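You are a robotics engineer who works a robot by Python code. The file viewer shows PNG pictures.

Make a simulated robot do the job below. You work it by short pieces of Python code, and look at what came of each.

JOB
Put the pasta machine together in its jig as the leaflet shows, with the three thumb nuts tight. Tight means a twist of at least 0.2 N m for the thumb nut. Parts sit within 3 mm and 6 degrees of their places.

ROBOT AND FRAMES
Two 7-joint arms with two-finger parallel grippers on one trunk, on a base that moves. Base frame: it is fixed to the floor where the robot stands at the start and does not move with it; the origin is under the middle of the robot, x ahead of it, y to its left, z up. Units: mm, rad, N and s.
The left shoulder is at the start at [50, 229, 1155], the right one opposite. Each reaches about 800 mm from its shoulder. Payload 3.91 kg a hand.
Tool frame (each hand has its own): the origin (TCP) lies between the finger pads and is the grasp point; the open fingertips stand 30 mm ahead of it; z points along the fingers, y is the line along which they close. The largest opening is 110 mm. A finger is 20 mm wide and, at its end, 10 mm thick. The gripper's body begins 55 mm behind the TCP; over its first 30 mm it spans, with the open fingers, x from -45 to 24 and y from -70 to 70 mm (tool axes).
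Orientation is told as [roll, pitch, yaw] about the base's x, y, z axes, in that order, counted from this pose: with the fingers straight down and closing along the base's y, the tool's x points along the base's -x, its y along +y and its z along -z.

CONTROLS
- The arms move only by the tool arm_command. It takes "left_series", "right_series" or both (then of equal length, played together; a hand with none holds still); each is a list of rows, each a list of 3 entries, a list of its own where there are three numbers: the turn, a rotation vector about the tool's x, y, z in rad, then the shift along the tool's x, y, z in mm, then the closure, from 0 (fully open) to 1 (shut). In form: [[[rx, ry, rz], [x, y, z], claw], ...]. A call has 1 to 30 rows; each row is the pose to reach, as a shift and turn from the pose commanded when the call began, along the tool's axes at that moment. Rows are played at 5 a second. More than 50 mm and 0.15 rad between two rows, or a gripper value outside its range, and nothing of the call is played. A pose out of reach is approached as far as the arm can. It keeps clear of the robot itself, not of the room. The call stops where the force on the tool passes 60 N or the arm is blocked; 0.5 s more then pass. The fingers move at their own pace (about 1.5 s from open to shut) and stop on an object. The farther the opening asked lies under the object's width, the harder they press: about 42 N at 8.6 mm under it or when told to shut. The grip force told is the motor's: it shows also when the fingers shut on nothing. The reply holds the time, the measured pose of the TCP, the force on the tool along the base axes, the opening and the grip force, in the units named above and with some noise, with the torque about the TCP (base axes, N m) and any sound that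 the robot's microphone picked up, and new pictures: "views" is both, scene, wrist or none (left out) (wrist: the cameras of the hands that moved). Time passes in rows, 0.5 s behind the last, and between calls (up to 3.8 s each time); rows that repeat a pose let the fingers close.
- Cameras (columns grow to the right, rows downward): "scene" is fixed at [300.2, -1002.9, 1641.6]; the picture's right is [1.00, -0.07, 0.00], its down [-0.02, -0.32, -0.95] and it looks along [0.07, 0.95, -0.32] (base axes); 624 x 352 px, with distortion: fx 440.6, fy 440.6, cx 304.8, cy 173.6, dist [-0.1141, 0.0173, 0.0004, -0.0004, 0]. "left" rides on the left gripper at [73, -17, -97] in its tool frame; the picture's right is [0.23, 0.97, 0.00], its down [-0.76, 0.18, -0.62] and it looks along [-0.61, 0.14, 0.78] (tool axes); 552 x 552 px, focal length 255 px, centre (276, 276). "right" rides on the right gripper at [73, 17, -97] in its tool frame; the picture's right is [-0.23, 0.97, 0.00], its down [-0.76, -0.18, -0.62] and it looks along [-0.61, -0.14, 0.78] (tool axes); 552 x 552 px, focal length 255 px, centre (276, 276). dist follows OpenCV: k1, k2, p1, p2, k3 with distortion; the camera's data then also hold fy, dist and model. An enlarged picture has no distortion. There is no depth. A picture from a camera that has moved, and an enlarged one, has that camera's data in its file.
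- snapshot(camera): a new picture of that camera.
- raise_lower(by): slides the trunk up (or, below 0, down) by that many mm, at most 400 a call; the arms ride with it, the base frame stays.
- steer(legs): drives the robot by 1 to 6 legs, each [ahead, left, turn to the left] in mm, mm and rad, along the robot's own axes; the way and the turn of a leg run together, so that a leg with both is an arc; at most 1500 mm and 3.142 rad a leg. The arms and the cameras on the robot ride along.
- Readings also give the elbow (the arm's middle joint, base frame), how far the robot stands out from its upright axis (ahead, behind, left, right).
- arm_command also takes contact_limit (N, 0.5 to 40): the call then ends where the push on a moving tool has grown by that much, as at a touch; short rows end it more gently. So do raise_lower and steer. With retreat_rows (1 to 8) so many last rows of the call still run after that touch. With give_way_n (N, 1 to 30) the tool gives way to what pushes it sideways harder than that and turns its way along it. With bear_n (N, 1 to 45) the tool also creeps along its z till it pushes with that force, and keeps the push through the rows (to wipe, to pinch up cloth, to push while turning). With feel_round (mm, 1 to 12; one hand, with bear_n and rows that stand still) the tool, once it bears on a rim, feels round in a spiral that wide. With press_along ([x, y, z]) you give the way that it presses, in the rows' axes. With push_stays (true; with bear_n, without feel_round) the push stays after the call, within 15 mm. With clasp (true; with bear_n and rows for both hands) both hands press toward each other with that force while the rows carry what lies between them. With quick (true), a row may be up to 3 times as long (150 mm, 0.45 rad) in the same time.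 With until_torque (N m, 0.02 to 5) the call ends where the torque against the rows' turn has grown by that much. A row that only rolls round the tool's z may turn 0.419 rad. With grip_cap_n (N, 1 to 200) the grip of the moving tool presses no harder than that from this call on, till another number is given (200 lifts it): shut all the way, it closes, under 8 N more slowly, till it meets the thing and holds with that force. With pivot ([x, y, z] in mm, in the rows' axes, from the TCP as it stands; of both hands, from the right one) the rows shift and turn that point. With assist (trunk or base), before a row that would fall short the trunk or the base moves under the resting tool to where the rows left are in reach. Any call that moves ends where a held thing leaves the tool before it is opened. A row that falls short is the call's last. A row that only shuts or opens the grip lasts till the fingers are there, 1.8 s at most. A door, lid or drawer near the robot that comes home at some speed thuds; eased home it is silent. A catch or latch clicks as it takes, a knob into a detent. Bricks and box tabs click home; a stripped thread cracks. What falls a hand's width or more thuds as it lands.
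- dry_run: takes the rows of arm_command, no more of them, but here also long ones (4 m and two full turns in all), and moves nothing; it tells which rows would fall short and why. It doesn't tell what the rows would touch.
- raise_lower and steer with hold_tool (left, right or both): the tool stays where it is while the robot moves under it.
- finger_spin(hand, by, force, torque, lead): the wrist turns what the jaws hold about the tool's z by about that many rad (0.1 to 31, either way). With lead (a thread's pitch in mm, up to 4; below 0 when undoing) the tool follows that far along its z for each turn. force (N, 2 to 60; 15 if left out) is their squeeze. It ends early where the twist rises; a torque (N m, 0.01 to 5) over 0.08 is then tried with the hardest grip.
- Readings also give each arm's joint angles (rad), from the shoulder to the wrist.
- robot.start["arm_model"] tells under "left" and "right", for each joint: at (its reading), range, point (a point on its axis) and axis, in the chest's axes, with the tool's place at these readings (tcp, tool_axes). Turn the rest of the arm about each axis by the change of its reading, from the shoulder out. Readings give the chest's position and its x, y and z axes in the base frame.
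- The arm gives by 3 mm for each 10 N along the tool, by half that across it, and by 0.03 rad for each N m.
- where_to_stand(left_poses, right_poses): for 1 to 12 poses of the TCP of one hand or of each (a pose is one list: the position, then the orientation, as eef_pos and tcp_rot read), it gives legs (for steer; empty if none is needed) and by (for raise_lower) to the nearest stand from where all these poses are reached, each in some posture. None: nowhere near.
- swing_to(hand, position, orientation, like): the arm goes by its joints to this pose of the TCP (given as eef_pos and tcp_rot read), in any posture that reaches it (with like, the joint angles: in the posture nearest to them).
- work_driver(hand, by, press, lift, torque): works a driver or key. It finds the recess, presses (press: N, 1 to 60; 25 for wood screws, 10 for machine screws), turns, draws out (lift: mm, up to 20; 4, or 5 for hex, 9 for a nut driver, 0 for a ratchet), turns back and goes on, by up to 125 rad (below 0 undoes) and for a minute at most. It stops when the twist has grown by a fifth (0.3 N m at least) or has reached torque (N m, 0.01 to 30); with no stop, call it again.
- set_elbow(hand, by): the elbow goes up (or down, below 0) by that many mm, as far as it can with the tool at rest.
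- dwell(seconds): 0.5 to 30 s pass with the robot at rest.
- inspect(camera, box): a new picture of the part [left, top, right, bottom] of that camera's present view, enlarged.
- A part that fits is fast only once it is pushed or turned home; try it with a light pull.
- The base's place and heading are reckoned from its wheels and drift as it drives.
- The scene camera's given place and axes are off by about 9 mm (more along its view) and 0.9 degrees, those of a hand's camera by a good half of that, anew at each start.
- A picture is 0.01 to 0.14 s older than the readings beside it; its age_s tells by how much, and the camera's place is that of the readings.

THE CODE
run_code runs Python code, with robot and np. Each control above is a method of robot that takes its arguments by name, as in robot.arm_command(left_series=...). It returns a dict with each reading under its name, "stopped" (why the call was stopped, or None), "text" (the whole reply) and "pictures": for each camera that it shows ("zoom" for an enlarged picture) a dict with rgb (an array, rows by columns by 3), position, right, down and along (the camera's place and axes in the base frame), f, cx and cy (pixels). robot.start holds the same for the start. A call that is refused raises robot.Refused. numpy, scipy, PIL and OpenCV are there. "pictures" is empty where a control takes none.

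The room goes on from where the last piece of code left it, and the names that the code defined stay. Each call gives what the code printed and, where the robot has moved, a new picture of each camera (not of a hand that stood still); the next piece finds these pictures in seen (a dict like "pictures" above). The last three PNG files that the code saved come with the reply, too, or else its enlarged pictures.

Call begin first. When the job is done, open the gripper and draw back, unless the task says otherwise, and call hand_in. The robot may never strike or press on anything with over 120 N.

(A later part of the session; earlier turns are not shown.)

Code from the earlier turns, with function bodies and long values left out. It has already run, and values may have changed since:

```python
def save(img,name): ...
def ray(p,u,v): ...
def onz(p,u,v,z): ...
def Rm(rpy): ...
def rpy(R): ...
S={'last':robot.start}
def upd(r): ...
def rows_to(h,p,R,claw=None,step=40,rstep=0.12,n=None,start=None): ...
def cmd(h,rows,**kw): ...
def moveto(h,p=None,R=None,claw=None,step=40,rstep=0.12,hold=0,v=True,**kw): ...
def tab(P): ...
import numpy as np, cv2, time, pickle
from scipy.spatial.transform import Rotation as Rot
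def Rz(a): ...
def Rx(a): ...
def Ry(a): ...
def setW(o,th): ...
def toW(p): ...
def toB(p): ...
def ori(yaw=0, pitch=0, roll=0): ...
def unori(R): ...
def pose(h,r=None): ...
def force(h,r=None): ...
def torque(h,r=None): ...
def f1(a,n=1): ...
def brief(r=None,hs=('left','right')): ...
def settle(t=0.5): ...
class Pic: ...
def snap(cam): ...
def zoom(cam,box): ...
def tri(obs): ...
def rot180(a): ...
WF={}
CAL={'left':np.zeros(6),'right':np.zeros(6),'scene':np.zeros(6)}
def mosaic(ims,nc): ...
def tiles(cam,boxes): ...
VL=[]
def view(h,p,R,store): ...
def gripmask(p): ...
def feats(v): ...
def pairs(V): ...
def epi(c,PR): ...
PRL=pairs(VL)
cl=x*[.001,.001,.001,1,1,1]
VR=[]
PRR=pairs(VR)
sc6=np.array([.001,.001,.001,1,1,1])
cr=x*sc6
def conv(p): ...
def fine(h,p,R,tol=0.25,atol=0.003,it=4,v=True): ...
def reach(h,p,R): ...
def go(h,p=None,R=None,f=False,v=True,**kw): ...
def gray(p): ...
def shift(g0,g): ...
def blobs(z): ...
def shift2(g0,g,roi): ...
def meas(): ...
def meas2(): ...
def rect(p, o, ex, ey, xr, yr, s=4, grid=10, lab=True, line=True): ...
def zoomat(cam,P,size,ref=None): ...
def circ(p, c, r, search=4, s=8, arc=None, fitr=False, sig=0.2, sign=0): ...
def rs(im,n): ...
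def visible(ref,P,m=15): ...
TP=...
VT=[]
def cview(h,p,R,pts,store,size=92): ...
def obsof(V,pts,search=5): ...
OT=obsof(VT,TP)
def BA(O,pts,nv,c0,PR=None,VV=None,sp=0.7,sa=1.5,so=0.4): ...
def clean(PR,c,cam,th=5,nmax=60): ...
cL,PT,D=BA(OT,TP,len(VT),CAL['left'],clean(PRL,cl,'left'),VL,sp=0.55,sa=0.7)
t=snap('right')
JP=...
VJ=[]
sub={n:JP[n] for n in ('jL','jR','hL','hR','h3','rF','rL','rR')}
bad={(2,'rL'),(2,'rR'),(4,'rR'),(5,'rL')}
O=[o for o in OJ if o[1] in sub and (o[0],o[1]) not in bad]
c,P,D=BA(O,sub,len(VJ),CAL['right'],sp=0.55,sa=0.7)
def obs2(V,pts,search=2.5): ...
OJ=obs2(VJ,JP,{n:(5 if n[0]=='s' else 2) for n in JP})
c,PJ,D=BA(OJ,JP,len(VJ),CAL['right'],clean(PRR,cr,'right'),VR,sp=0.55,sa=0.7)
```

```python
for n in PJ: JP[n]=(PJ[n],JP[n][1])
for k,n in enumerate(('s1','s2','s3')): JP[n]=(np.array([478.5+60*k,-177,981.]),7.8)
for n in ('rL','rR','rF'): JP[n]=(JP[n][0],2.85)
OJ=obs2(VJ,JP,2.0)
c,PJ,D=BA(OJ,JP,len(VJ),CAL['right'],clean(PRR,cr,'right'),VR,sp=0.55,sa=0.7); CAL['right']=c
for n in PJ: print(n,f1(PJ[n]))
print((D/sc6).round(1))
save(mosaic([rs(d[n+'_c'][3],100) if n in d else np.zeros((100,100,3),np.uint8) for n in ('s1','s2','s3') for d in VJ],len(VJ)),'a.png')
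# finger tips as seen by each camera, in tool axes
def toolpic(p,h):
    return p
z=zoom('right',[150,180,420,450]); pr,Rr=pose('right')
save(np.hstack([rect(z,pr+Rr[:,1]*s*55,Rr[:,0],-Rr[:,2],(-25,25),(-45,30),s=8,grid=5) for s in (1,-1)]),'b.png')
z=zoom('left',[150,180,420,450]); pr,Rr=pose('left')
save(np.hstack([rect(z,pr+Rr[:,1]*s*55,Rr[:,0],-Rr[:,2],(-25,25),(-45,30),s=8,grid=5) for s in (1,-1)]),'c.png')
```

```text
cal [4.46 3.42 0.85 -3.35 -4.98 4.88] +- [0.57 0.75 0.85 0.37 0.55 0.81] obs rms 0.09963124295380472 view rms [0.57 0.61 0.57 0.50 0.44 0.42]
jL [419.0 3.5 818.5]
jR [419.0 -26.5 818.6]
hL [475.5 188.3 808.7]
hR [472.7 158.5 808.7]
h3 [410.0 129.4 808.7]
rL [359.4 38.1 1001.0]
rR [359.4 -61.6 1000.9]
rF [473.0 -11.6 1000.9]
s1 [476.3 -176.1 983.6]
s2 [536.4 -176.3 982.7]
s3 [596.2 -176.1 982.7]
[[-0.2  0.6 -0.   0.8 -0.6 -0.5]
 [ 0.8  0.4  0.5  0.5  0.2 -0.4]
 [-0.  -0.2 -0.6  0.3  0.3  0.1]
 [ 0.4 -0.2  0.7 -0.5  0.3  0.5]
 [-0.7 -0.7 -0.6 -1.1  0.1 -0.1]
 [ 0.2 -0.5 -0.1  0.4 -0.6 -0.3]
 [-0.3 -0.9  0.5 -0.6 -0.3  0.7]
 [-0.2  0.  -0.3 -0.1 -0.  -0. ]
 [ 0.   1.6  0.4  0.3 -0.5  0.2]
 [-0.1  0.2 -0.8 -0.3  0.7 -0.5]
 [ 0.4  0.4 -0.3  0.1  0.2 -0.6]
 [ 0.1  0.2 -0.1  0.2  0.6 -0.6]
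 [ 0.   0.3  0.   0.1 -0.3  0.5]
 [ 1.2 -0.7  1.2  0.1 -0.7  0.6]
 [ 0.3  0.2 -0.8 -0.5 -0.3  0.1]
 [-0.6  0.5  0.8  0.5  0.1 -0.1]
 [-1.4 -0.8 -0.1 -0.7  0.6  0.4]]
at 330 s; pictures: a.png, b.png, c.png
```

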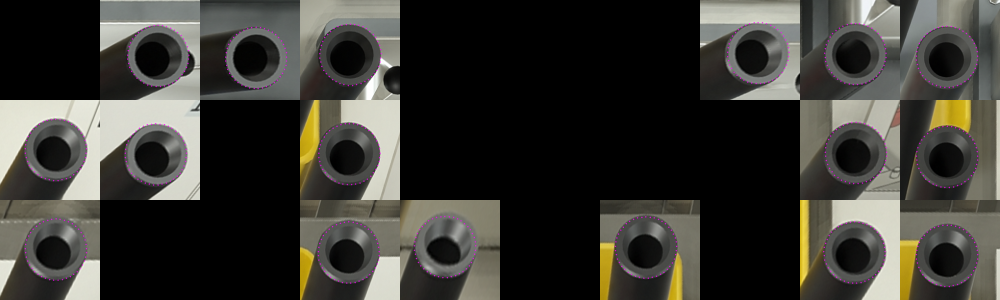

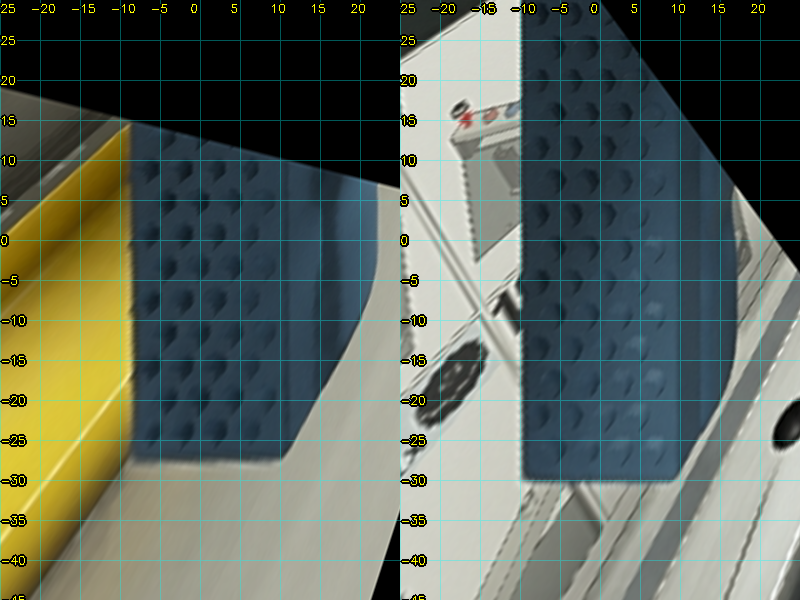

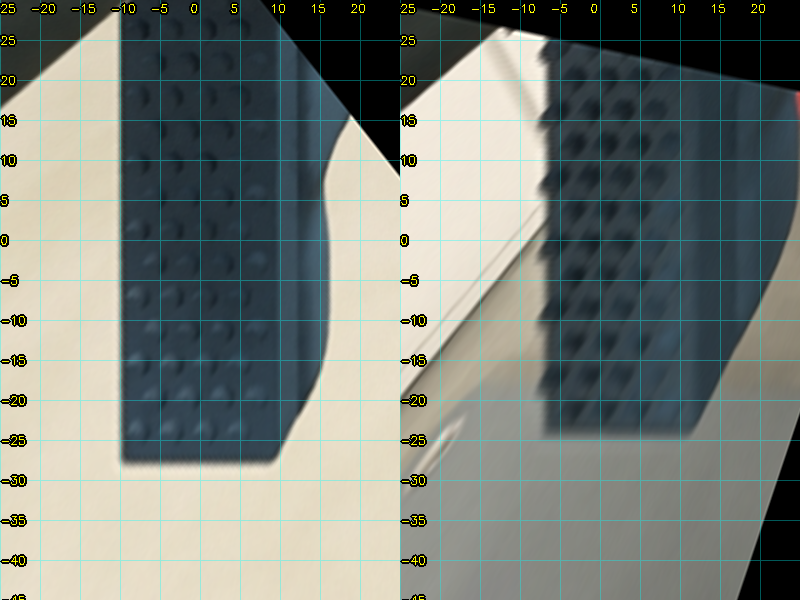

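```python
def sdbox(q,lo,hi):
    d=np.maximum(np.maximum(np.array(lo)-q,q-np.array(hi)),0); return np.linalg.norm(d,axis=-1)
def sdcyl(q,r,z0,z1):
    a=np.maximum(np.hypot(q[...,0],q[...,1])-r,0); b=np.maximum(np.maximum(z0-q[...,2],q[...,2]-z1),0); return np.hypot(a,b)
def gdist(h,p,R,pts,w=35):
    q=(pts-p)@R; cy=-17 if h=='left' else 17
    D={'body':sdbox(q,[-24,-70,-105],[24,70,-55]),'box':sdbox(q,[-45,-23,-120],[-20,23,-55]),'flange':sdcyl(q,38,-165,-105),'wrist':sdcyl(q,50,-240,-160),
       'cam':np.maximum(np.linalg.norm(q-[82,cy*1.1,-112],axis=-1)-26,0),'brk':sdbox(q,[30,min(cy,0)-12,-145],[75,max(cy,0)+12,-115]),'carr':sdbox(q,[-14,-w/2-25,-55],[14,w/2+25,-42]),
       'fing':sdbox(q,[-10,-w/2-15,-45],[10,w/2+15,30])}
    return D
def column(c,z0,z1): return np.array([[c[0],c[1],z] for z in np.arange(z0,z1+1,3.)])
rods=np.vstack([column(PJ[n],820,1001) for n in ('rL','rR','rF')])
for hn in ('jL','jR'):
    out=[]
    for yaw in range(-130,61,5):
        for pit in (-10,-5,0,5,10,15):
            R=ori(yaw,pit); best=(99,'')
            for dz in range(0,160,8):
                p=PJ[hn]+[0,0,3+dz]-R[:,2]*29
                D=gdist('left',p,R,rods)
                m=min((v.min()-4,k) for k,v in D.items()); best=min(best,m)
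            out.append((round(best[0],1),best[1],yaw,pit))
    out.sort(reverse=True); print(hn,out[:10]); print('   upright',[o for o in out if o[3]==0][:6])
```

```text
jL [(np.float64(7.3), 'wrist', -75, 5), (np.float64(6.8), 'box', -10, 0), (np.float64(6.3), 'wrist', 10, 5), (np.float64(6.2), 'wrist', -70, 5), (np.float64(6.1), 'box', -5, 0), (np.float64(5.3), 'wrist', 5, 5), (np.float64(5.2), 'wrist', -65, 5), (np.float64(5.0), 'box', 0, 0), (np.float64(4.7), 'cam', 15, 5), (np.float64(4.6), 'body', -70, 0)]
   upright [(np.float64(6.8), 'box', -10, 0), (np.float64(6.1), 'box', -5, 0), (np.float64(5.0), 'box', 0, 0), (np.float64(4.6), 'body', -70, 0), (np.float64(3.5), 'box', 5, 0), (np.float64(2.8), 'cam', -65, 0)]
jR [(np.float64(8.2), 'wrist', 60, 0), (np.float64(8.2), 'wrist', 55, 0), (np.float64(8.2), 'wrist', -25, 0), (np.float64(8.2), 'wrist', -115, 0), (np.float64(8.2), 'wrist', -120, 0), (np.float64(8.2), 'wrist', -125, 0), (np.float64(8.2), 'wrist', -130, 0), (np.float64(7.6), 'wrist', -15, 5), (np.float64(7.4), 'wrist', -105, -5), (np.float64(6.5), 'wrist', -10, 5)]
   upright [(np.float64(8.2), 'wrist', 60, 0), (np.float64(8.2), 'wrist', 55, 0), (np.float64(8.2), 'wrist', -25, 0), (np.float64(8.2), 'wrist', -115, 0), (np.float64(8.2), 'wrist', -120, 0), (np.float64(8.2), 'wrist', -125, 0)]
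at 330 s; pictures: none, as the robot has not moved
```

```python
for hn in ('jL','jR'):
    out=[]
    for yaw in range(-130,130,10):
        for pit in (-50,-40,-30,30,40,50):
            R=ori(yaw,pit); best=(99,'')
            for dz in range(0,30,8):
                p=PJ[hn]+[0,0,10+dz]-R[:,2]*24
                D=gdist('left',p,R,rods)
                m=min((v.min()-4,k) for k,v in D.items()); best=min(best,m)
            out.append((float(round(best[0],1)),best[1],yaw,pit))
    out.sort(reverse=True); print(hn,out[:10])
go('right',[350,-330,1150],ori(0,0))
go('left',[345,338,900],ori(0,0),claw=1.0)
go('left',[345,338,860],ori(0,0),step=15); settle(1); brief(None,['left'])
r=cmd('left',[[[0,0,0],[0,0,2.*i],1.0] for i in range(1,11)],contact_limit=3); brief(r,['left']); print(r['text'])
r=settle(1); brief(r,['left'])
```

```text
jL [(19.4, 'fing', 70, -50), (19.4, 'fing', -110, 50), (17.8, 'fing', 60, -50), (17.8, 'fing', -120, 50), (17.3, 'body', 80, -50), (17.3, 'body', -100, 50), (16.2, 'body', -110, 40), (14.6, 'fing', -130, 50), (14.4, 'body', -120, 40), (13.0, 'cam', 50, -50)]
jR [(19.3, 'fing', 110, 50), (19.3, 'fing', -70, -50), (17.7, 'fing', 120, 50), (17.7, 'fing', -60, -50), (16.9, 'body', 100, 50), (16.9, 'body', -80, -50), (15.8, 'body', 110, 40), (15.8, 'body', -70, -40), (14.4, 'fing', -50, -50), (14.2, 'body', 120, 40)]
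right p [348.7 -328.7 1152.5] ypr [-0.3 -0.1 -0.1] F [-0.9 0.0 0.0] T [0.01 -0.02 0.01] w 110.2 gf 0.1 el [130 -526 1297] q [1.72 1.38 -1.52 2.18 -1.44 1.71 -2.33]
  stopped: None | t 331.7 chest [2.5 1.1 1285.2] 
left p [344.4 341.6 895.1] ypr [0.0 -0.0 0.3] F [0.5 -0.3 -0.1] T [-0.00 -0.04 -0.01] w 0.0 gf 29.4 el [139 521 1215] q [0.91 1.27 -1.50 1.97 1.15 -1.15 0.79]
  stopped: None | t 334.0 chest [1.8 -0.5 1284.0] 
left p [345.5 339.0 860.5] ypr [-0.2 0.1 -0.2] F [-0.5 -0.0 -1.0] T [-0.03 0.00 0.01] w 0.0 gf 28.8 el [152 512 1202] q [0.86 1.21 -1.52 1.89 1.10 -1.07 0.79]
  stopped: None | t 335.0 chest [1.9 -0.5 1284.0] 
left p [345.4 338.9 860.9] ypr [-0.2 0.2 -0.2] F [-0.1 -0.0 -0.2] T [0.03 0.01 0.01] w 0.0 gf 28.9 el [152 512 1202] q [0.86 1.21 -1.52 1.89 1.10 -1.07 0.79]
  stopped: None | t 336.0 chest [1.9 -0.5 1284.0] 
left p [345.4 336.9 847.2] ypr [-0.2 0.2 -0.2] F [0.4 0.5 -0.3] T [0.03 -0.02 -0.01] w 0.0 gf 29.1 el [154 510 1192] q [0.83 1.18 -1.53 1.85 1.08 -1.05 0.80]
  stopped: stopped in row 10 (left hand): the force on the tool changed by as much as was asked; the commanded pose now lies on the row's line, as far along as the tool got | t 338.5 chest [1.7 -0.7 1284.0] {'stopped in row 10 (left hand)': "the force on the tool changed by as much as was asked; the commanded pose now lies on the row's line, as far along as the tool got"}
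clock: 338.5
left_eef_pos: [733.9, 440.8, 847.2]
left_tcp_rot: [-0.004, -0.003, 2.449]
left_contact_force: [-0.6, -0.1, -0.3]
left_torque: [-0.01, 0.03, -0.01]
left_grip_width: 0.0
left_gripper_force: 29.1
left_joint angles: [0.834, 1.182, -1.527, 1.852, 1.082, -1.049, 0.796]
left_elbow: [771.4, 185.4, 1192.3]
right_eef_pos: [1155.1, 956.4, 1152.2]
right_tcp_rot: [-0.004, 0.002, 2.446]
right_contact_force: [0.7, 0.1, 0.4]
right_torque: [0.04, 0.03, 0.02]
right_grip_width: 110.2
right_gripper_force: 0.0
right_joint angles: [1.719, 1.375, -1.524, 2.178, -1.438, 1.716, -2.323]
right_elbow: [1450.0, 971.6, 1296.2]
left joints allow a turn about the tool's z of: [3.84, -2.269]
trunk travel left (down, up): [-504.0, -1.0]
robot x, y, heading: [1214.7, 481.0, 2.452]
stands out: [395.0, 295.0, 571.0, 592.0]
chest position: [1213.8, 482.6, 1284.0]
chest axes: [[-0.7708, 0.6371, 0.0001], [-0.6371, -0.7708, 0.0001], [0.0001, 0.0, 1.0]]
stopped in row 10 (left hand): the force on the tool changed by as much as was asked; the commanded pose now lies on the row's line, as far along as the tool got
left p [345.5 337.1 847.2] ypr [-0.2 0.2 -0.2] F [0.4 0.2 0.0] T [-0.02 0.01 0.03] w 0.0 gf 29.0 el [155 508 1195] q [0.83 1.18 -1.53 1.85 1.08 -1.05 0.80]
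  stopped: None | t 339.5 chest [1.9 -0.5 1284.0]
at 339 s; pictures: scene, right, left
```

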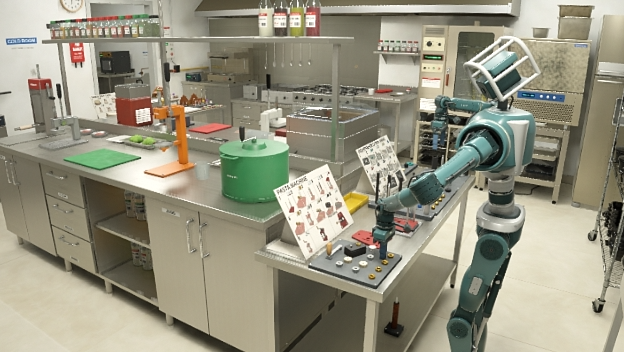

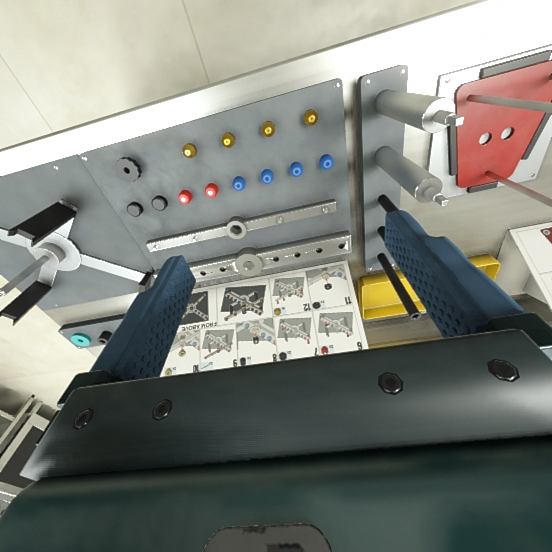

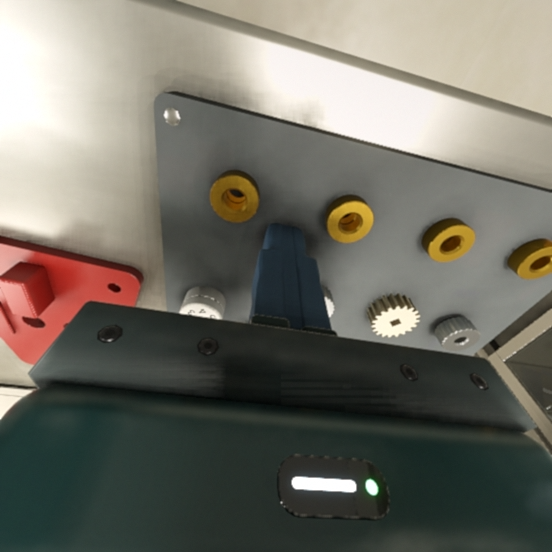

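```python
HE={}
def tcp_of(p):
    t,Rc=HE[p.cam]; R=p.R0@Rc.T; return p.o0-R@t,R
def rel(h,d,R=None,n=None,claw=None,hold=0,v=False,step=10,**kw):
    # shift by d (W axes); optional world rotation R about the TCP
    p0,Rr=pose(h); rows=rows_to(h,p0+np.array(d,float),Rr if R is None else R@Rr,claw,step=step,n=n)
    r=cmd(h,rows+[rows[-1]]*hold,**kw)
    if v or r['stopped']: brief(r,[h])
    return r
def wid(w): return float(np.clip(1-w/110,0,1))
acc={'left':[],'right':[]}
def hesample():
    settle(1)
    for h in acc:
        s=snap(h); p,R=pose(h); acc[h].append((R.T@(s.o0-p),R.T@s.R0))
hesample()
rel('left',[0,0,30]); hesample()
go('left',[324.3,307,875],ori(0,0),claw=wid(42)); hesample(); hesample()
for h in acc:
    print(h,[f1(a[0],2) for a in acc[h]])
    HE[h]=(np.mean([a[0] for a in acc[h]],0),Rot.from_matrix([a[1] for a in acc[h]]).mean().as_matrix()); print(HE[h][1])
def see(h,c,r,size=92,search=3,ref=None,**kw):
    z=zoomat(h,c,size,ref); cc,rr,v,ov=circ(z,c,r,search=search,**kw); p,R=tcp_of(z)
    return dict(c=cc,r=rr,score=v,ov=ov,z=z,d=cc-p,p=p,R=R)
m=see('left',PT['b1'],11.8); print(f1(m['c']),f1(m['d'],2)); save(m['ov'],'a.png')
```

```text
left p [323.7 306.3 875.5] ypr [0.0 -0.0 0.2] F [0.4 -0.3 0.0] T [-0.02 0.01 -0.03] w 42.3 gf 0.0 el [152 512 1201] q [0.84 1.20 -1.51 2.03 1.03 -1.15 0.93]
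  stopped: None | t 343.7 chest [1.9 -0.3 1284.0] 
left ['[72.23 -17.29 -96.55]', '[74.34 -19.44 -97.95]', '[72.65 -18.01 -98.45]', '[72.59 -18.09 -98.45]']
[[ 0.228 -0.761 -0.607]
 [ 0.974  0.178  0.143]
 [-0.001 -0.623  0.782]]
right ['[72.81 18.72 -96.53]', '[72.81 18.72 -96.53]', '[72.81 18.72 -96.53]', '[72.81 18.72 -96.53]']
[[-0.227 -0.76  -0.608]
 [ 0.974 -0.177 -0.142]
 [ 0.    -0.625  0.781]]
[324.7 306.5 825.7] [0.66 -0.03 -50.50]
at 346 s; pictures: scene, left, a.png
```

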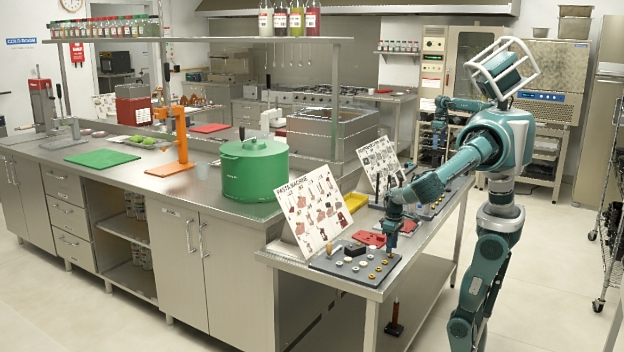

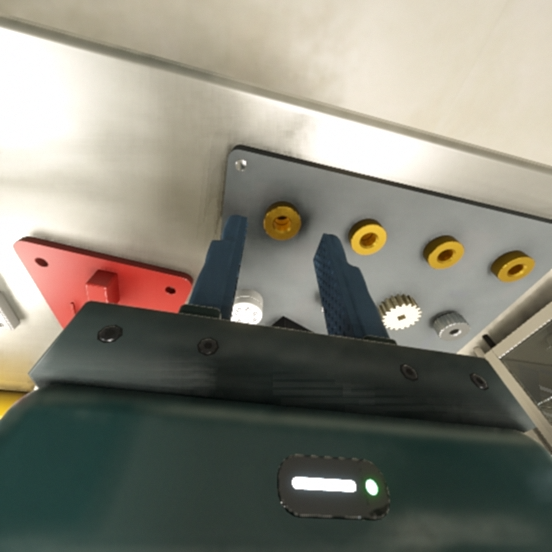

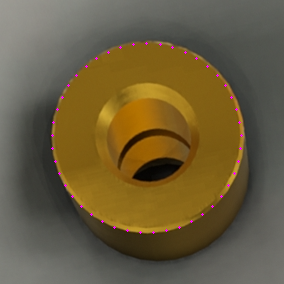

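```python
HE['left']=(np.array([72.8,-17.4,-97.2]),HE['left'][1]); HE['right']=(np.array([72.8,17.4,-97.2]),HE['right'][1])
def locate(h,lms,size=92,search=2.5,show=None,prior=0.8,ref=None):
    # lms: name->(centre,r[,kw]); returns the TCP in the landmarks' frame and the correction to add to the picture's place
    ref=ref or snap(h); A=np.eye(3)/prior**2; b=np.zeros(3); ims=[];L=[]
    for n,v in lms.items():
        c,r=v[:2]; kw=v[2] if len(v)>2 else {}
        u,w=ref.proj(c)
        if not(8<u<544 and 8<w<544): continue
        m=see(h,c,r,size,search,ref,**kw); ims.append(rs(m['ov'],220))
        o,_=m['z'].ext(); d=m['c']-o; d/=np.linalg.norm(d); M=np.eye(3)-np.outer(d,d)
        L.append((n,M,np.array(c)-o))
    for n,M,e in L: A+=M/0.15**2; b+=M@e/0.15**2
    dl=np.linalg.solve(A,b); p,R=tcp_of(ref)
    res={n:round(float(np.linalg.norm(M@(e-dl))),2) for n,M,e in L}
    print('locate',h,'tcp',f1(p+dl,2),'corr',f1(dl,2),'res',res)
    if show: save(np.hstack(ims),show)
    S['ims']=ims
    return p+dl,R,dl
BL={n:(PT[n],11.8) for n in ('b1','b2','b3','b4')}
p,R,_=locate('left',BL)
rel('left',np.array([324.3,307,852])-p,step=8); settle(1)
p,R,_=locate('left',BL,show='a.png')
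rel('left',np.array([324.3,307,848.2])-p,step=3); settle(1)
p,R,_=locate('left',BL); brief(None,['left'])
```

```text
locate left tcp [323.36 306.29 876.73] corr [-0.50 0.59 -0.09] res {'b1': 0.14, 'b2': 0.15, 'b3': 0.09, 'b4': 0.25}
locate left tcp [324.90 309.18 854.00] corr [-0.07 -0.01 0.40] res {'b1': 0.13, 'b2': 0.09, 'b3': 0.05, 'b4': 0.23}
locate left tcp [323.79 305.95 846.55] corr [-0.53 0.82 -0.24] res {'b1': 0.05, 'b2': 0.04, 'b3': 0.03}
left p [324.7 306.1 846.5] ypr [0.0 -0.0 0.2] F [0.5 -0.0 0.8] T [-0.03 0.01 -0.01] w 42.3 gf 0.1 el [154 505 1182] q [0.79 1.16 -1.52 1.95 0.99 -1.09 0.93]
  stopped: None | t 349.7 chest [1.8 -0.6 1284.0]
at 350 s; pictures: scene, left, a.png
```

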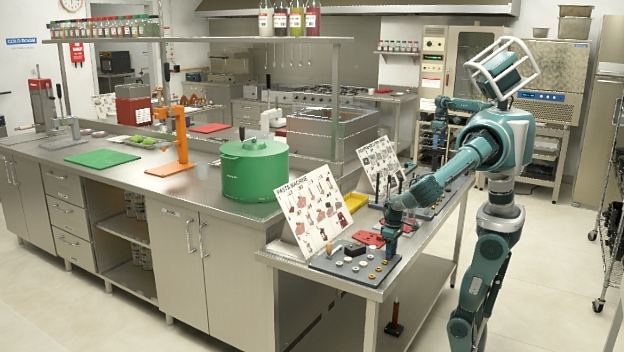

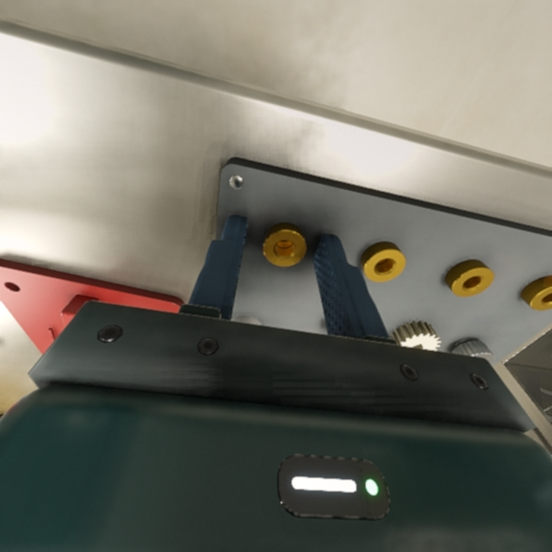

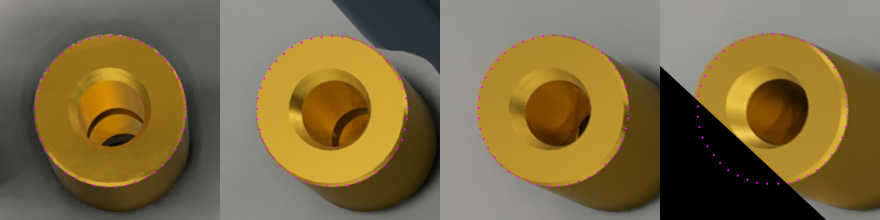

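```python
BL3={n:BL[n] for n in ('b1','b2','b3')}
tg=np.array([324.3,307,849.0])
p,R,_=locate('left',BL3)
for k in range(7):
    d=(tg-p); rel('left',d,n=3,hold=2); settle(0.5)
    q,R,_=locate('left',BL3); print('   asked',f1(d,2),'got',f1(q-p,2),'err',f1(q-p-d,2),'chest',S['last']['chest position']); p=q
settle(5); locate('left',BL3)
save(np.hstack(S['ims']),'a.png')
```

```text
locate left tcp [323.79 305.95 846.55] corr [-0.53 0.82 -0.24] res {'b1': 0.05, 'b2': 0.04, 'b3': 0.03}
locate left tcp [323.91 307.51 848.42] corr [-0.25 0.62 0.25] res {'b1': 0.07, 'b2': 0.04, 'b3': 0.03}
   asked [0.51 1.05 2.45] got [0.12 1.56 1.87] err [-0.39 0.51 -0.58] chest [1213.6, 482.6, 1284.0]
locate left tcp [325.20 307.14 850.52] corr [0.31 0.68 -0.03] res {'b1': 0.03, 'b2': 0.05, 'b3': 0.05}
   asked [0.39 -0.51 0.58] got [1.29 -0.37 2.10] err [0.90 0.14 1.52] chest [1213.6, 482.6, 1284.0]
locate left tcp [324.32 307.39 847.72] corr [0.61 1.18 1.10] res {'b1': 0.05, 'b2': 0.07, 'b3': 0.03}
   asked [-0.90 -0.14 -1.52] got [-0.88 0.25 -2.80] err [0.02 0.39 -1.28] chest [1213.6, 482.6, 1284.0]
locate left tcp [324.31 307.46 848.75] corr [-0.27 0.87 0.92] res {'b1': 0.03, 'b2': 0.06, 'b3': 0.04}
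   asked [-0.02 -0.39 1.28] got [-0.00 0.07 1.02] err [0.01 0.46 -0.25] chest [1213.6, 482.6, 1284.0]
locate left tcp [323.70 305.48 849.76] corr [-0.63 0.17 0.83] res {'b1': 0.1, 'b2': 0.03, 'b3': 0.15}
   asked [-0.01 -0.46 0.25] got [-0.61 -1.98 1.01] err [-0.60 -1.52 0.76] chest [1213.6, 482.6, 1284.0]
locate left tcp [324.18 307.31 849.59] corr [0.46 0.15 0.41] res {'b1': 0.1, 'b2': 0.04, 'b3': 0.11}
   asked [0.60 1.52 -0.76] got [0.47 1.82 -0.17] err [-0.12 0.31 0.59] chest [1213.6, 482.6, 1284.0]
locate left tcp [324.30 307.03 847.85] corr [0.31 0.14 -0.55] res {'b1': 0.04, 'b2': 0.04, 'b3': 0.08}
   asked [0.12 -0.31 -0.59] got [0.12 -0.28 -1.74] err [-0.00 0.03 -1.15] chest [1213.6, 482.6, 1284.0]
locate left tcp [324.33 307.08 847.90] corr [0.34 0.17 -0.51] res {'b1': 0.03, 'b2': 0.04, 'b3': 0.07}
at 366 s; pictures: scene, a.png
```

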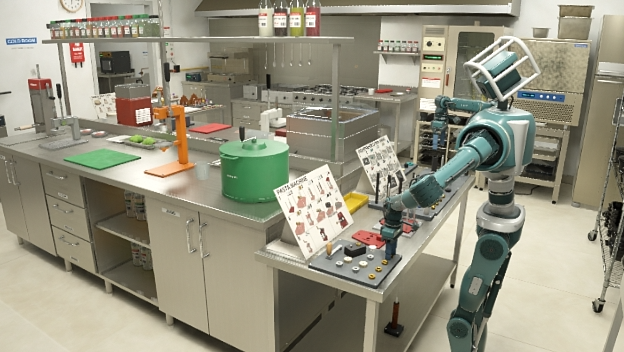

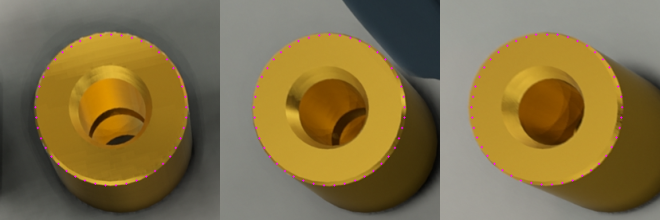

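```python
def grip(h,claw,n=3,**kw):
    r=cmd(h,[[[0,0,0],[0,0,0],claw]]*n,**kw); brief(r,[h]); return r
grip('left',1.0,grip_cap_n=30); settle(1)
p,R,dl=locate('left',{n:BL[n] for n in ('b1','b2','b3')})
HOLD=R.T@(PT['b1']-p); print('top centre in tool',f1(HOLD,2))
def inhand(h,ct,r,search=2.5,**kw):
    ref=snap(h); p,R=tcp_of(ref); m=see(h,p+R@ct,r,92,search,ref,**kw); m['t']=m['R'].T@(m['c']-m['p']); print('in hand',f1(m['t'],2),round(m['score'],2)); return m
m0=inhand('left',HOLD,11.8)
rel('left',[0,0,14],step=2,v=True,contact_limit=15)
rel('left',[0,0,40],v=True); settle(.5)
m1=inhand('left',HOLD,11.8)
save(np.hstack([m0['z'].rgb,m1['z'].rgb]),'a.png')
```

```text
left p [324.7 307.8 847.4] ypr [0.0 -0.1 0.2] F [0.0 -0.0 -0.1] T [-0.03 -0.01 0.03] w 22.8 gf 24.7 el [156 505 1185] q [0.79 1.16 -1.52 1.95 0.99 -1.10 0.93]
  stopped: None | t 367.5 chest [1.9 -0.5 1284.0] 
locate left tcp [324.33 307.09 847.90] corr [0.34 0.17 -0.51] res {'b1': 0.03, 'b2': 0.04, 'b3': 0.07}
top centre in tool [0.00 -0.15 22.23]
in hand [-0.02 -0.21 22.23] 1.12
left p [324.3 308.1 859.9] ypr [-0.0 -0.1 0.3] F [-0.0 -0.3 0.0] T [-0.01 0.02 0.03] w 22.8 gf 25.1 el [152 508 1190] q [0.81 1.18 -1.51 1.98 1.01 -1.12 0.93]
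  stopped: None | t 370.3 chest [1.9 -0.5 1284.0] 
left p [326.0 307.6 902.0] ypr [0.0 -0.0 0.2] F [0.8 -0.1 0.6] T [-0.02 -0.01 0.04] w 22.8 gf 24.8 el [139 514 1210] q [0.86 1.24 -1.46 2.08 1.08 -1.21 0.92]
  stopped: None | t 371.6 chest [1.8 -0.5 1284.0] 
in hand [-0.38 -0.45 22.23] 1.04
at 372 s; pictures: scene, left, a.png
```

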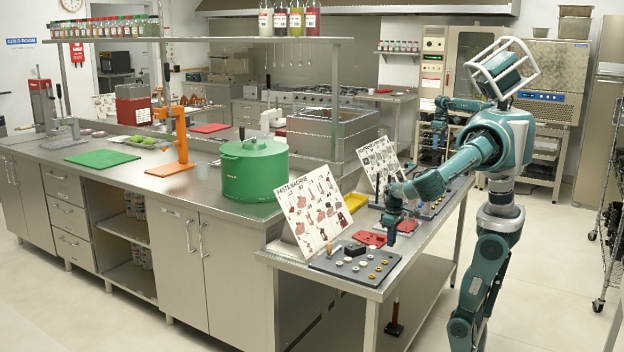

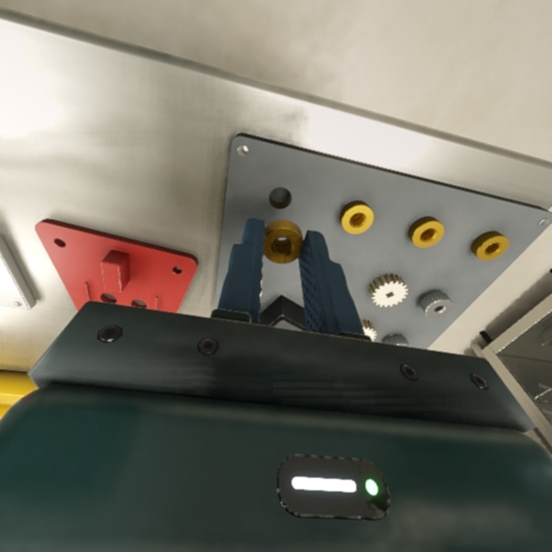

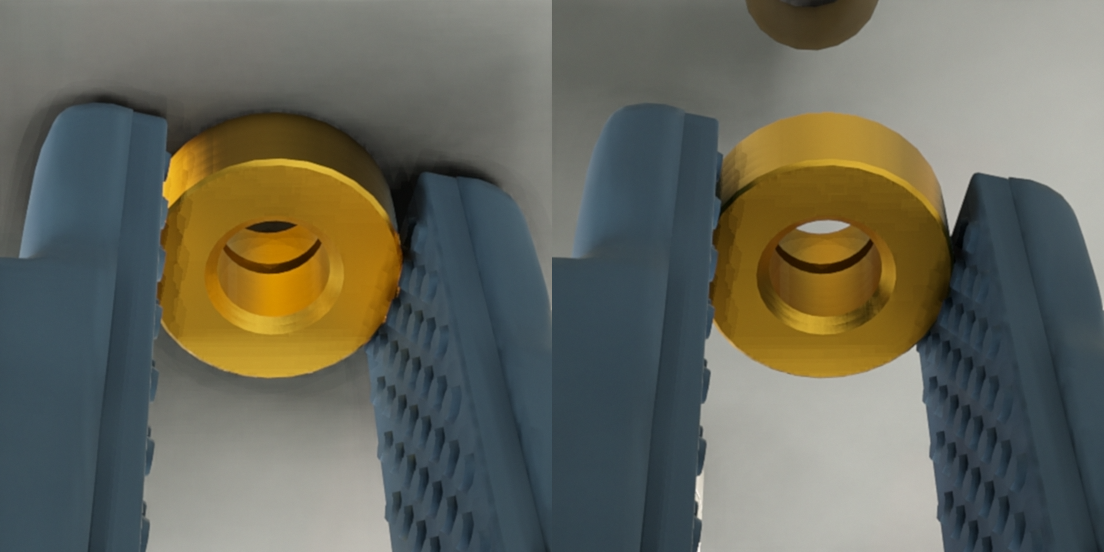

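```python
go('left',[330,290,1080],ori(0,0))
go('left',[419,4,1075],ori(-10,0)); settle(1)
JL={'jL':(PJ['jL'],8.3),'jR':(PJ['jR'],8.3),'rL':(PJ['rL'],2.85),'rR':(PJ['rR'],2.85),'rF':(PJ['rF'],2.85)}
p,R,dl=locate('left',{n:JL[n] for n in ('jL','jR','rL','rR')},search=4,show='a.png',prior=2); brief(None,['left'])
```

```text
left p [331.4 287.5 1081.1] ypr [-0.0 -0.1 0.3] F [0.4 -0.0 -1.0] T [-0.01 0.02 0.00] w 22.8 gf 25.0 el [147 522 1255] q [1.20 1.31 -1.22 2.30 1.49 -1.63 0.98]
  stopped: None | t 373.5 chest [2.0 0.4 1285.4] 
left p [415.6 5.2 1077.4] ypr [-10.1 -0.0 -0.3] F [-0.6 0.1 0.1] T [0.00 0.01 0.01] w 22.8 gf 24.7 el [347 294 1220] q [1.34 0.28 -1.37 1.72 1.38 -1.73 1.23]
  stopped: None | t 375.7 chest [1.9 -0.4 1284.7] 
locate left tcp [417.27 5.38 1076.75] corr [2.25 -0.14 -0.28] res {'jL': 0.09, 'jR': 0.14, 'rL': 0.28, 'rR': 0.07}
left p [415.8 5.1 1077.3] ypr [-10.1 -0.1 -0.3] F [0.2 0.1 -0.3] T [0.01 -0.02 0.03] w 22.8 gf 25.1 el [347 294 1220] q [1.34 0.28 -1.37 1.72 1.38 -1.73 1.23]
  stopped: None | t 376.7 chest [2.1 -0.8 1284.7]
at 377 s; pictures: scene, left, a.png
```

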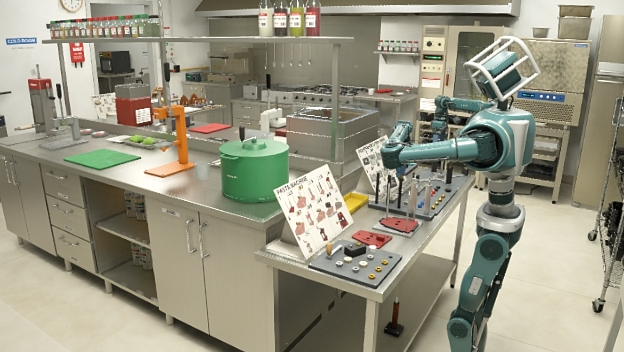

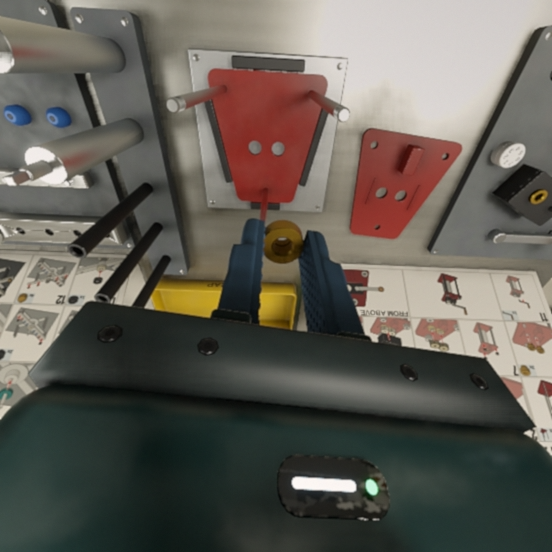

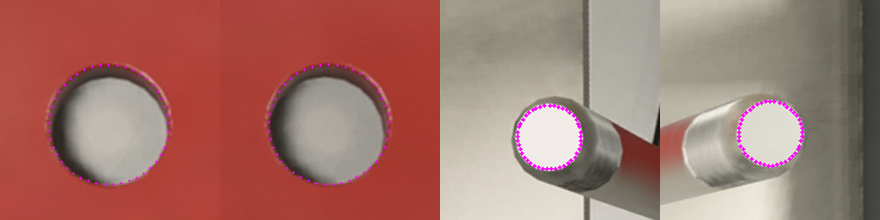

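```python
OFF={'left':np.array([2.3,0,0.0]),'right':np.zeros(3)}
_Pinit=Pic.__init__
def _init2(s,p,cam):
    _Pinit(s,p,cam)
    if cam in OFF: s.o0=s.o0+OFF[cam]
Pic.__init__=_init2
def pose(h,r=None):
    r=r or S['last']; return toW(r[h+'_eef_pos'])+OFF[h],WF['R'].T@Rm(r[h+'_tcp_rot'])
for n in PT: PT[n]=PT[n]+OFF['left']
BL={n:(PT[n],11.8) for n in ('b1','b2','b3','b4')}
go('left',[418.5,3.5,1020],ori(-10,0),step=20)
go('left',[418.5,3.5,952],ori(-10,0),step=10,contact_limit=4)
go('right',[430,-230,1090],ori(30,0,45)); settle(1)
p,R,dl=locate('left',{n:JL[n] for n in ('jL','jR')})
z=zoomat('right',[420,0,1010],220); save(np.rot90(z.rgb),'a.png')
```

```text
left p [421.0 6.4 1018.2] ypr [-10.0 0.3 -0.2] F [-0.1 0.4 0.1] T [-0.00 -0.01 0.01] w 22.8 gf 25.4 el [339 295 1191] q [1.25 0.28 -1.44 1.70 1.26 -1.64 1.20]
  stopped: None | t 377.8 chest [2.1 -0.8 1284.7] 
left p [418.1 2.7 950.8] ypr [-10.0 0.1 0.3] F [-0.0 0.5 0.4] T [0.00 0.00 0.01] w 22.8 gf 24.9 el [332 288 1164] q [1.16 0.26 -1.52 1.61 1.16 -1.53 1.17]
  stopped: None | t 380.8 chest [2.3 0.6 1285.5] 
right p [428.5 -229.6 1091.2] ypr [30.1 0.1 44.8] F [-0.2 0.2 0.7] T [0.02 0.03 0.00] w 110.2 gf 0.0 el [224 -454 1159] q [0.86 0.85 -0.69 1.55 -1.23 1.82 -3.02]
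  stopped: None | t 383.7 chest [2.3 0.5 1284.9] 
locate left tcp [416.58 3.06 951.81] corr [-0.04 1.86 -0.17] res {'jL': 0.04, 'jR': 0.07}
at 385 s; pictures: scene, right, left, a.png
```

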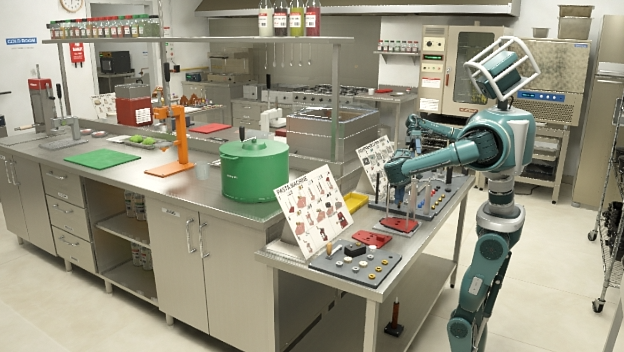

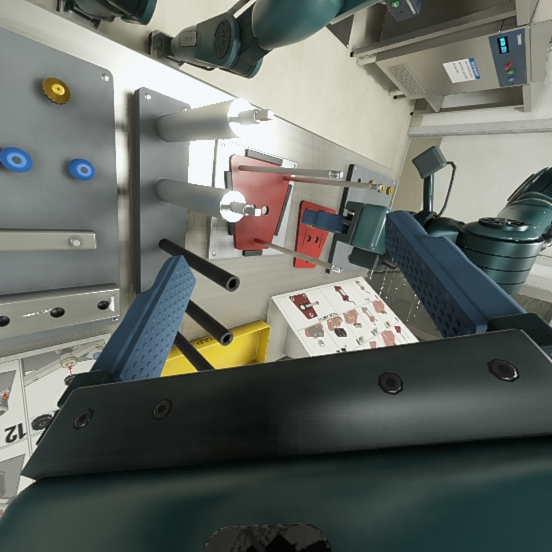

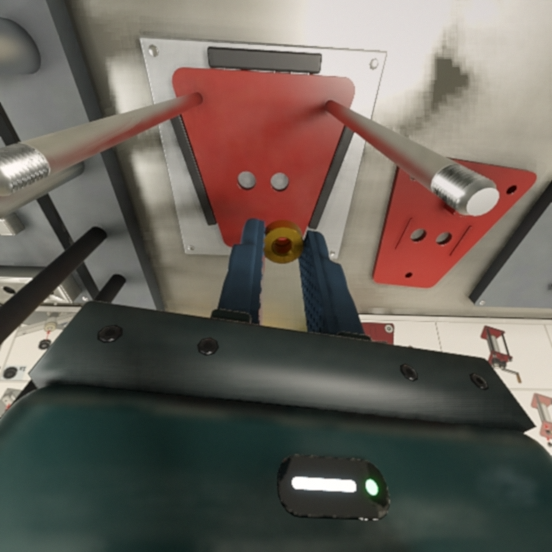

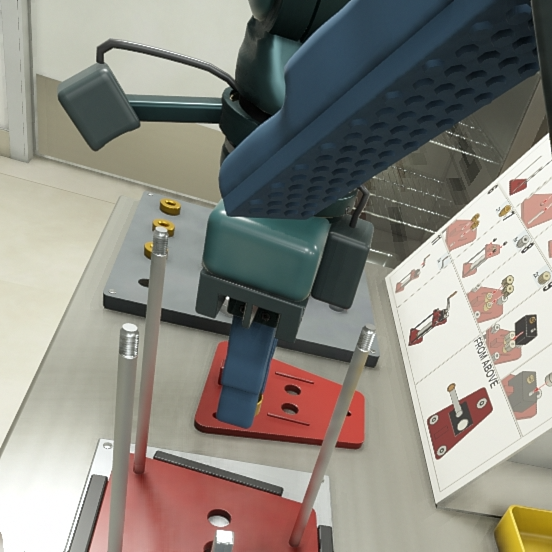

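```python
r=rel('left',[1,0,-45],step=5,contact_limit=3,v=True)
if not r['stopped']:
    r=rel('left',[0,0,-32],step=4,contact_limit=3,v=True)
settle(1)
p,R,dl=locate('left',{n:JL[n] for n in ('jL','jR')},show='b.png')
z=zoomat('right',[420,0,930],260); save(np.rot90(z.rgb),'a.png')
```

```text
left p [416.1 2.6 906.0] ypr [-10.0 0.1 0.3] F [0.0 0.0 -0.7] T [-0.02 -0.01 -0.01] w 22.8 gf 25.2 el [322 283 1144] q [1.09 0.24 -1.56 1.53 1.10 -1.45 1.14]
  stopped: None | t 387.1 chest [2.3 0.5 1284.9] 
left p [418.0 2.5 875.2] ypr [-10.0 0.1 0.3] F [0.8 -0.1 -0.7] T [-0.01 0.02 0.06] w 22.8 gf 24.9 el [318 279 1135] q [1.05 0.22 -1.60 1.46 1.07 -1.38 1.12]
  stopped: None | t 389.2 chest [2.3 0.6 1284.4] 
locate left tcp [416.97 3.24 876.34] corr [0.43 1.21 0.40] res {'jL': 0.12, 'jR': 0.08}
at 390 s; pictures: scene, left, b.png, a.png
```

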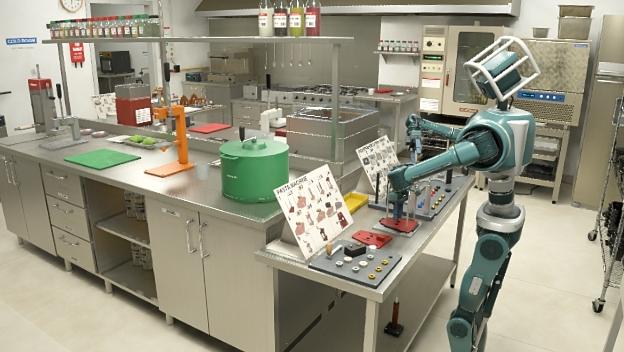

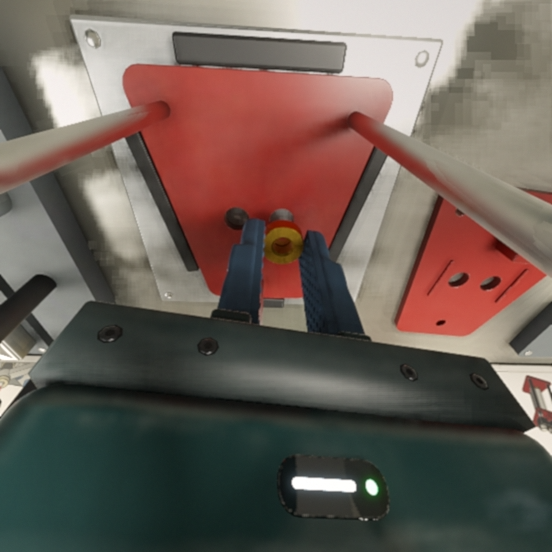

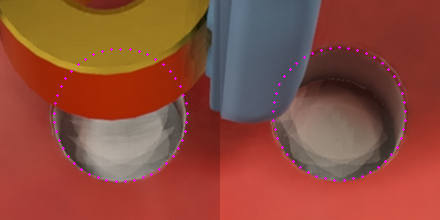

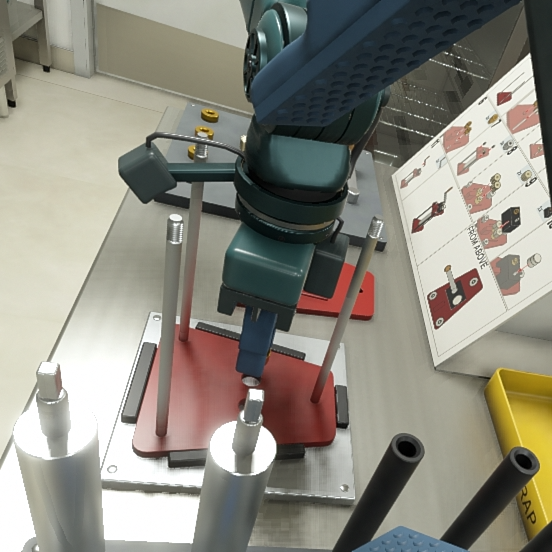

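```python
def patch(z,c,hs,s=6):
    im=rect(z,c,[1,0,0],[0,1,0],(-hs,hs),(-hs,hs),s=s,grid=0)
    return im
def feat(im):
    g=np.log(im.astype(np.float32)+25); return g-cv2.GaussianBlur(g,(0,0),12)
def mark(h,ref,dl,uvz,hs=9,size=92):
    out={}
    for k,(u,v,zz) in enumerate(uvz):
        o,d=ref.ray(u,v); o=o+dl; c=o+d*(zz-o[2])/d[2]
        z=zoomat(h,c-dl,size,ref); out[f't{k}']=(c,patch(z,c-dl,hs))
    save(np.hstack([np.rot90(v[1]) for v in out.values()]),'marks.png')
    return out
def findtpl(z,c,T,search=4,s=6):
    hs=T.shape[0]/s/2; im=patch(z,c,hs+search,s)
    r=cv2.matchTemplate(feat(im),feat(T)[6:-6,6:-6],cv2.TM_CCOEFF_NORMED); _,mx,_,(i,j)=cv2.minMaxLoc(r)
    def sub(a,b,c_): return 0.5*(a-c_)/(a-2*b+c_) if (a-2*b+c_)!=0 else 0
    x,y=float(i),float(j)
    if 0<i<r.shape[1]-1 and 0<j<r.shape[0]-1: x+=sub(r[j,i-1],r[j,i],r[j,i+1]); y+=sub(r[j-1,i],r[j,i],r[j+1,i])
    x-=6;y-=6
    return np.array(c)+[x/s-search,-(y/s-search),0],mx,np.ascontiguousarray(np.rot90(im))
def locate(h,lms,size=92,search=3,show=None,prior=0.8,ref=None,v=True):
    ref=ref or snap(h); A=np.eye(3)/prior**2; b=np.zeros(3); ims=[];L=[]
    for n,val in lms.items():
        c,r=val[:2]; kw=val[2] if len(val)>2 else {}
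        u,w=ref.proj(c)
        if not(8<u<544 and 8<w<544): continue
        z=zoomat(h,c,size,ref)
        if isinstance(r,np.ndarray):
            cc,mx,ov=findtpl(z,c,r,max(search,4))
            if mx<0.6: print('  weak',n,round(mx,2)); ims.append(rs(ov,220)); continue
        else: cc,rr,mx,ov=circ(z,c,r,search=search,**kw)
        ims.append(rs(ov,220))
        o,_=z.ext(); d=cc-o; d/=np.linalg.norm(d); M=np.eye(3)-np.outer(d,d)
        L.append((n,M,np.array(c)-o))
    for n,M,e in L: A+=M/0.15**2; b+=M@e/0.15**2
    dl=np.linalg.solve(A,b); p,R=tcp_of(ref)
    res={n:round(float(np.linalg.norm(M@(e-dl))),2) for n,M,e in L}
    if v: print('locate',h,'tcp',f1(p+dl,2),'corr',f1(dl,2),'res',res)
    if show: save(np.hstack(ims),show)
    S['ims']=ims; S['ref']=ref
    return p+dl,R,dl
def servo(h,lms,pt_tool,target,tol=0.3,ztol=1.2,it=8,gain=0.8,**kw):
    target=np.array(target,float)
    for k in range(it+1):
        p,R,dl=locate(h,lms,v=False,**kw); e=target-(p+R@pt_tool)
        ok=np.hypot(*e[:2])<tol and abs(e[2])<ztol
        print('  err',f1(e,2),'corr',f1(dl,2))
        if ok or k==it: break
        d=e*(1 if np.linalg.norm(e)>2 else gain)
        if abs(e[2])<ztol*0.6: d[2]=0
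        r=rel(h,d,step=3,n=max(3,int(np.linalg.norm(d)/3)),hold=1); settle(0.5)
        if r['stopped']: break
    return p,R,e
p,R,dl=locate('left',{'jL':(PJ['jL'],8.3,dict(arc=(100,260))),'jR':(PJ['jR'],8.3,dict(arc=(100,370))),'hL':(PJ['hL'],8.3),'hR':(PJ['hR'],8.3)},show='a.png')
MK=mark('left',S['ref'],dl,[(94,39,810),(421,58,810),(128,70,818.5),(388,84,818.5),(457,280,808.7)])
m=inhand('left',HOLD,11.8)
```

```text
locate left tcp [417.45 3.22 875.50] corr [0.91 1.19 -0.44] res {'jL': 0.24, 'jR': 0.18, 'hL': 0.09, 'hR': 0.06}
in hand [-0.00 -0.29 22.23] 1.06
at 390 s; pictures: a.png, marks.png
```

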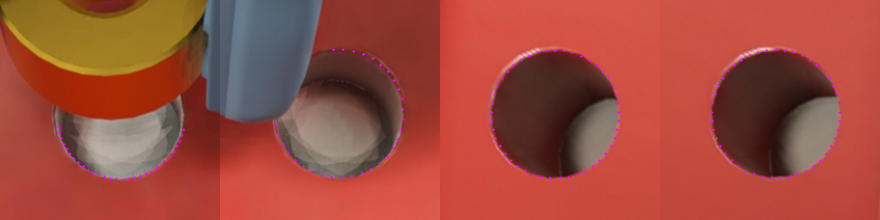

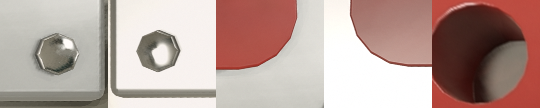

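```python
TIP=HOLD+[0,0,18]
p,R,e=servo('left',MK,TIP,PJ['jL']+[0,0,3.0]); brief(None,['left'])
save(np.hstack(S['ims']),'a.png')
```

```text
err [1.56 0.23 -13.71] corr [0.89 1.19 -0.46]
  err [0.97 0.16 -0.65] corr [0.15 1.33 -0.01]
  err [0.77 -0.03 -0.71] corr [0.16 1.34 -0.06]
  err [-1.45 -0.11 -0.45] corr [0.82 0.93 -0.01]
  err [1.60 -0.90 -0.12] corr [-0.24 -0.03 -0.28]
  err [-0.48 1.03 0.17] corr [-0.48 -0.25 -1.03]
  err [-0.42 0.98 0.27] corr [-0.46 -0.31 -1.01]
  err [0.17 0.05 0.38] corr [0.02 1.59 0.67]
left p [419.9 3.0 861.0] ypr [-10.0 0.1 0.2] F [-0.1 -0.3 -0.3] T [0.00 0.03 -0.01] w 22.8 gf 25.3 el [316 278 1125] q [1.03 0.21 -1.61 1.42 1.06 -1.36 1.10]
  stopped: None | t 400.3 chest [2.3 0.5 1284.4]
at 400 s; pictures: scene, left, a.png
```

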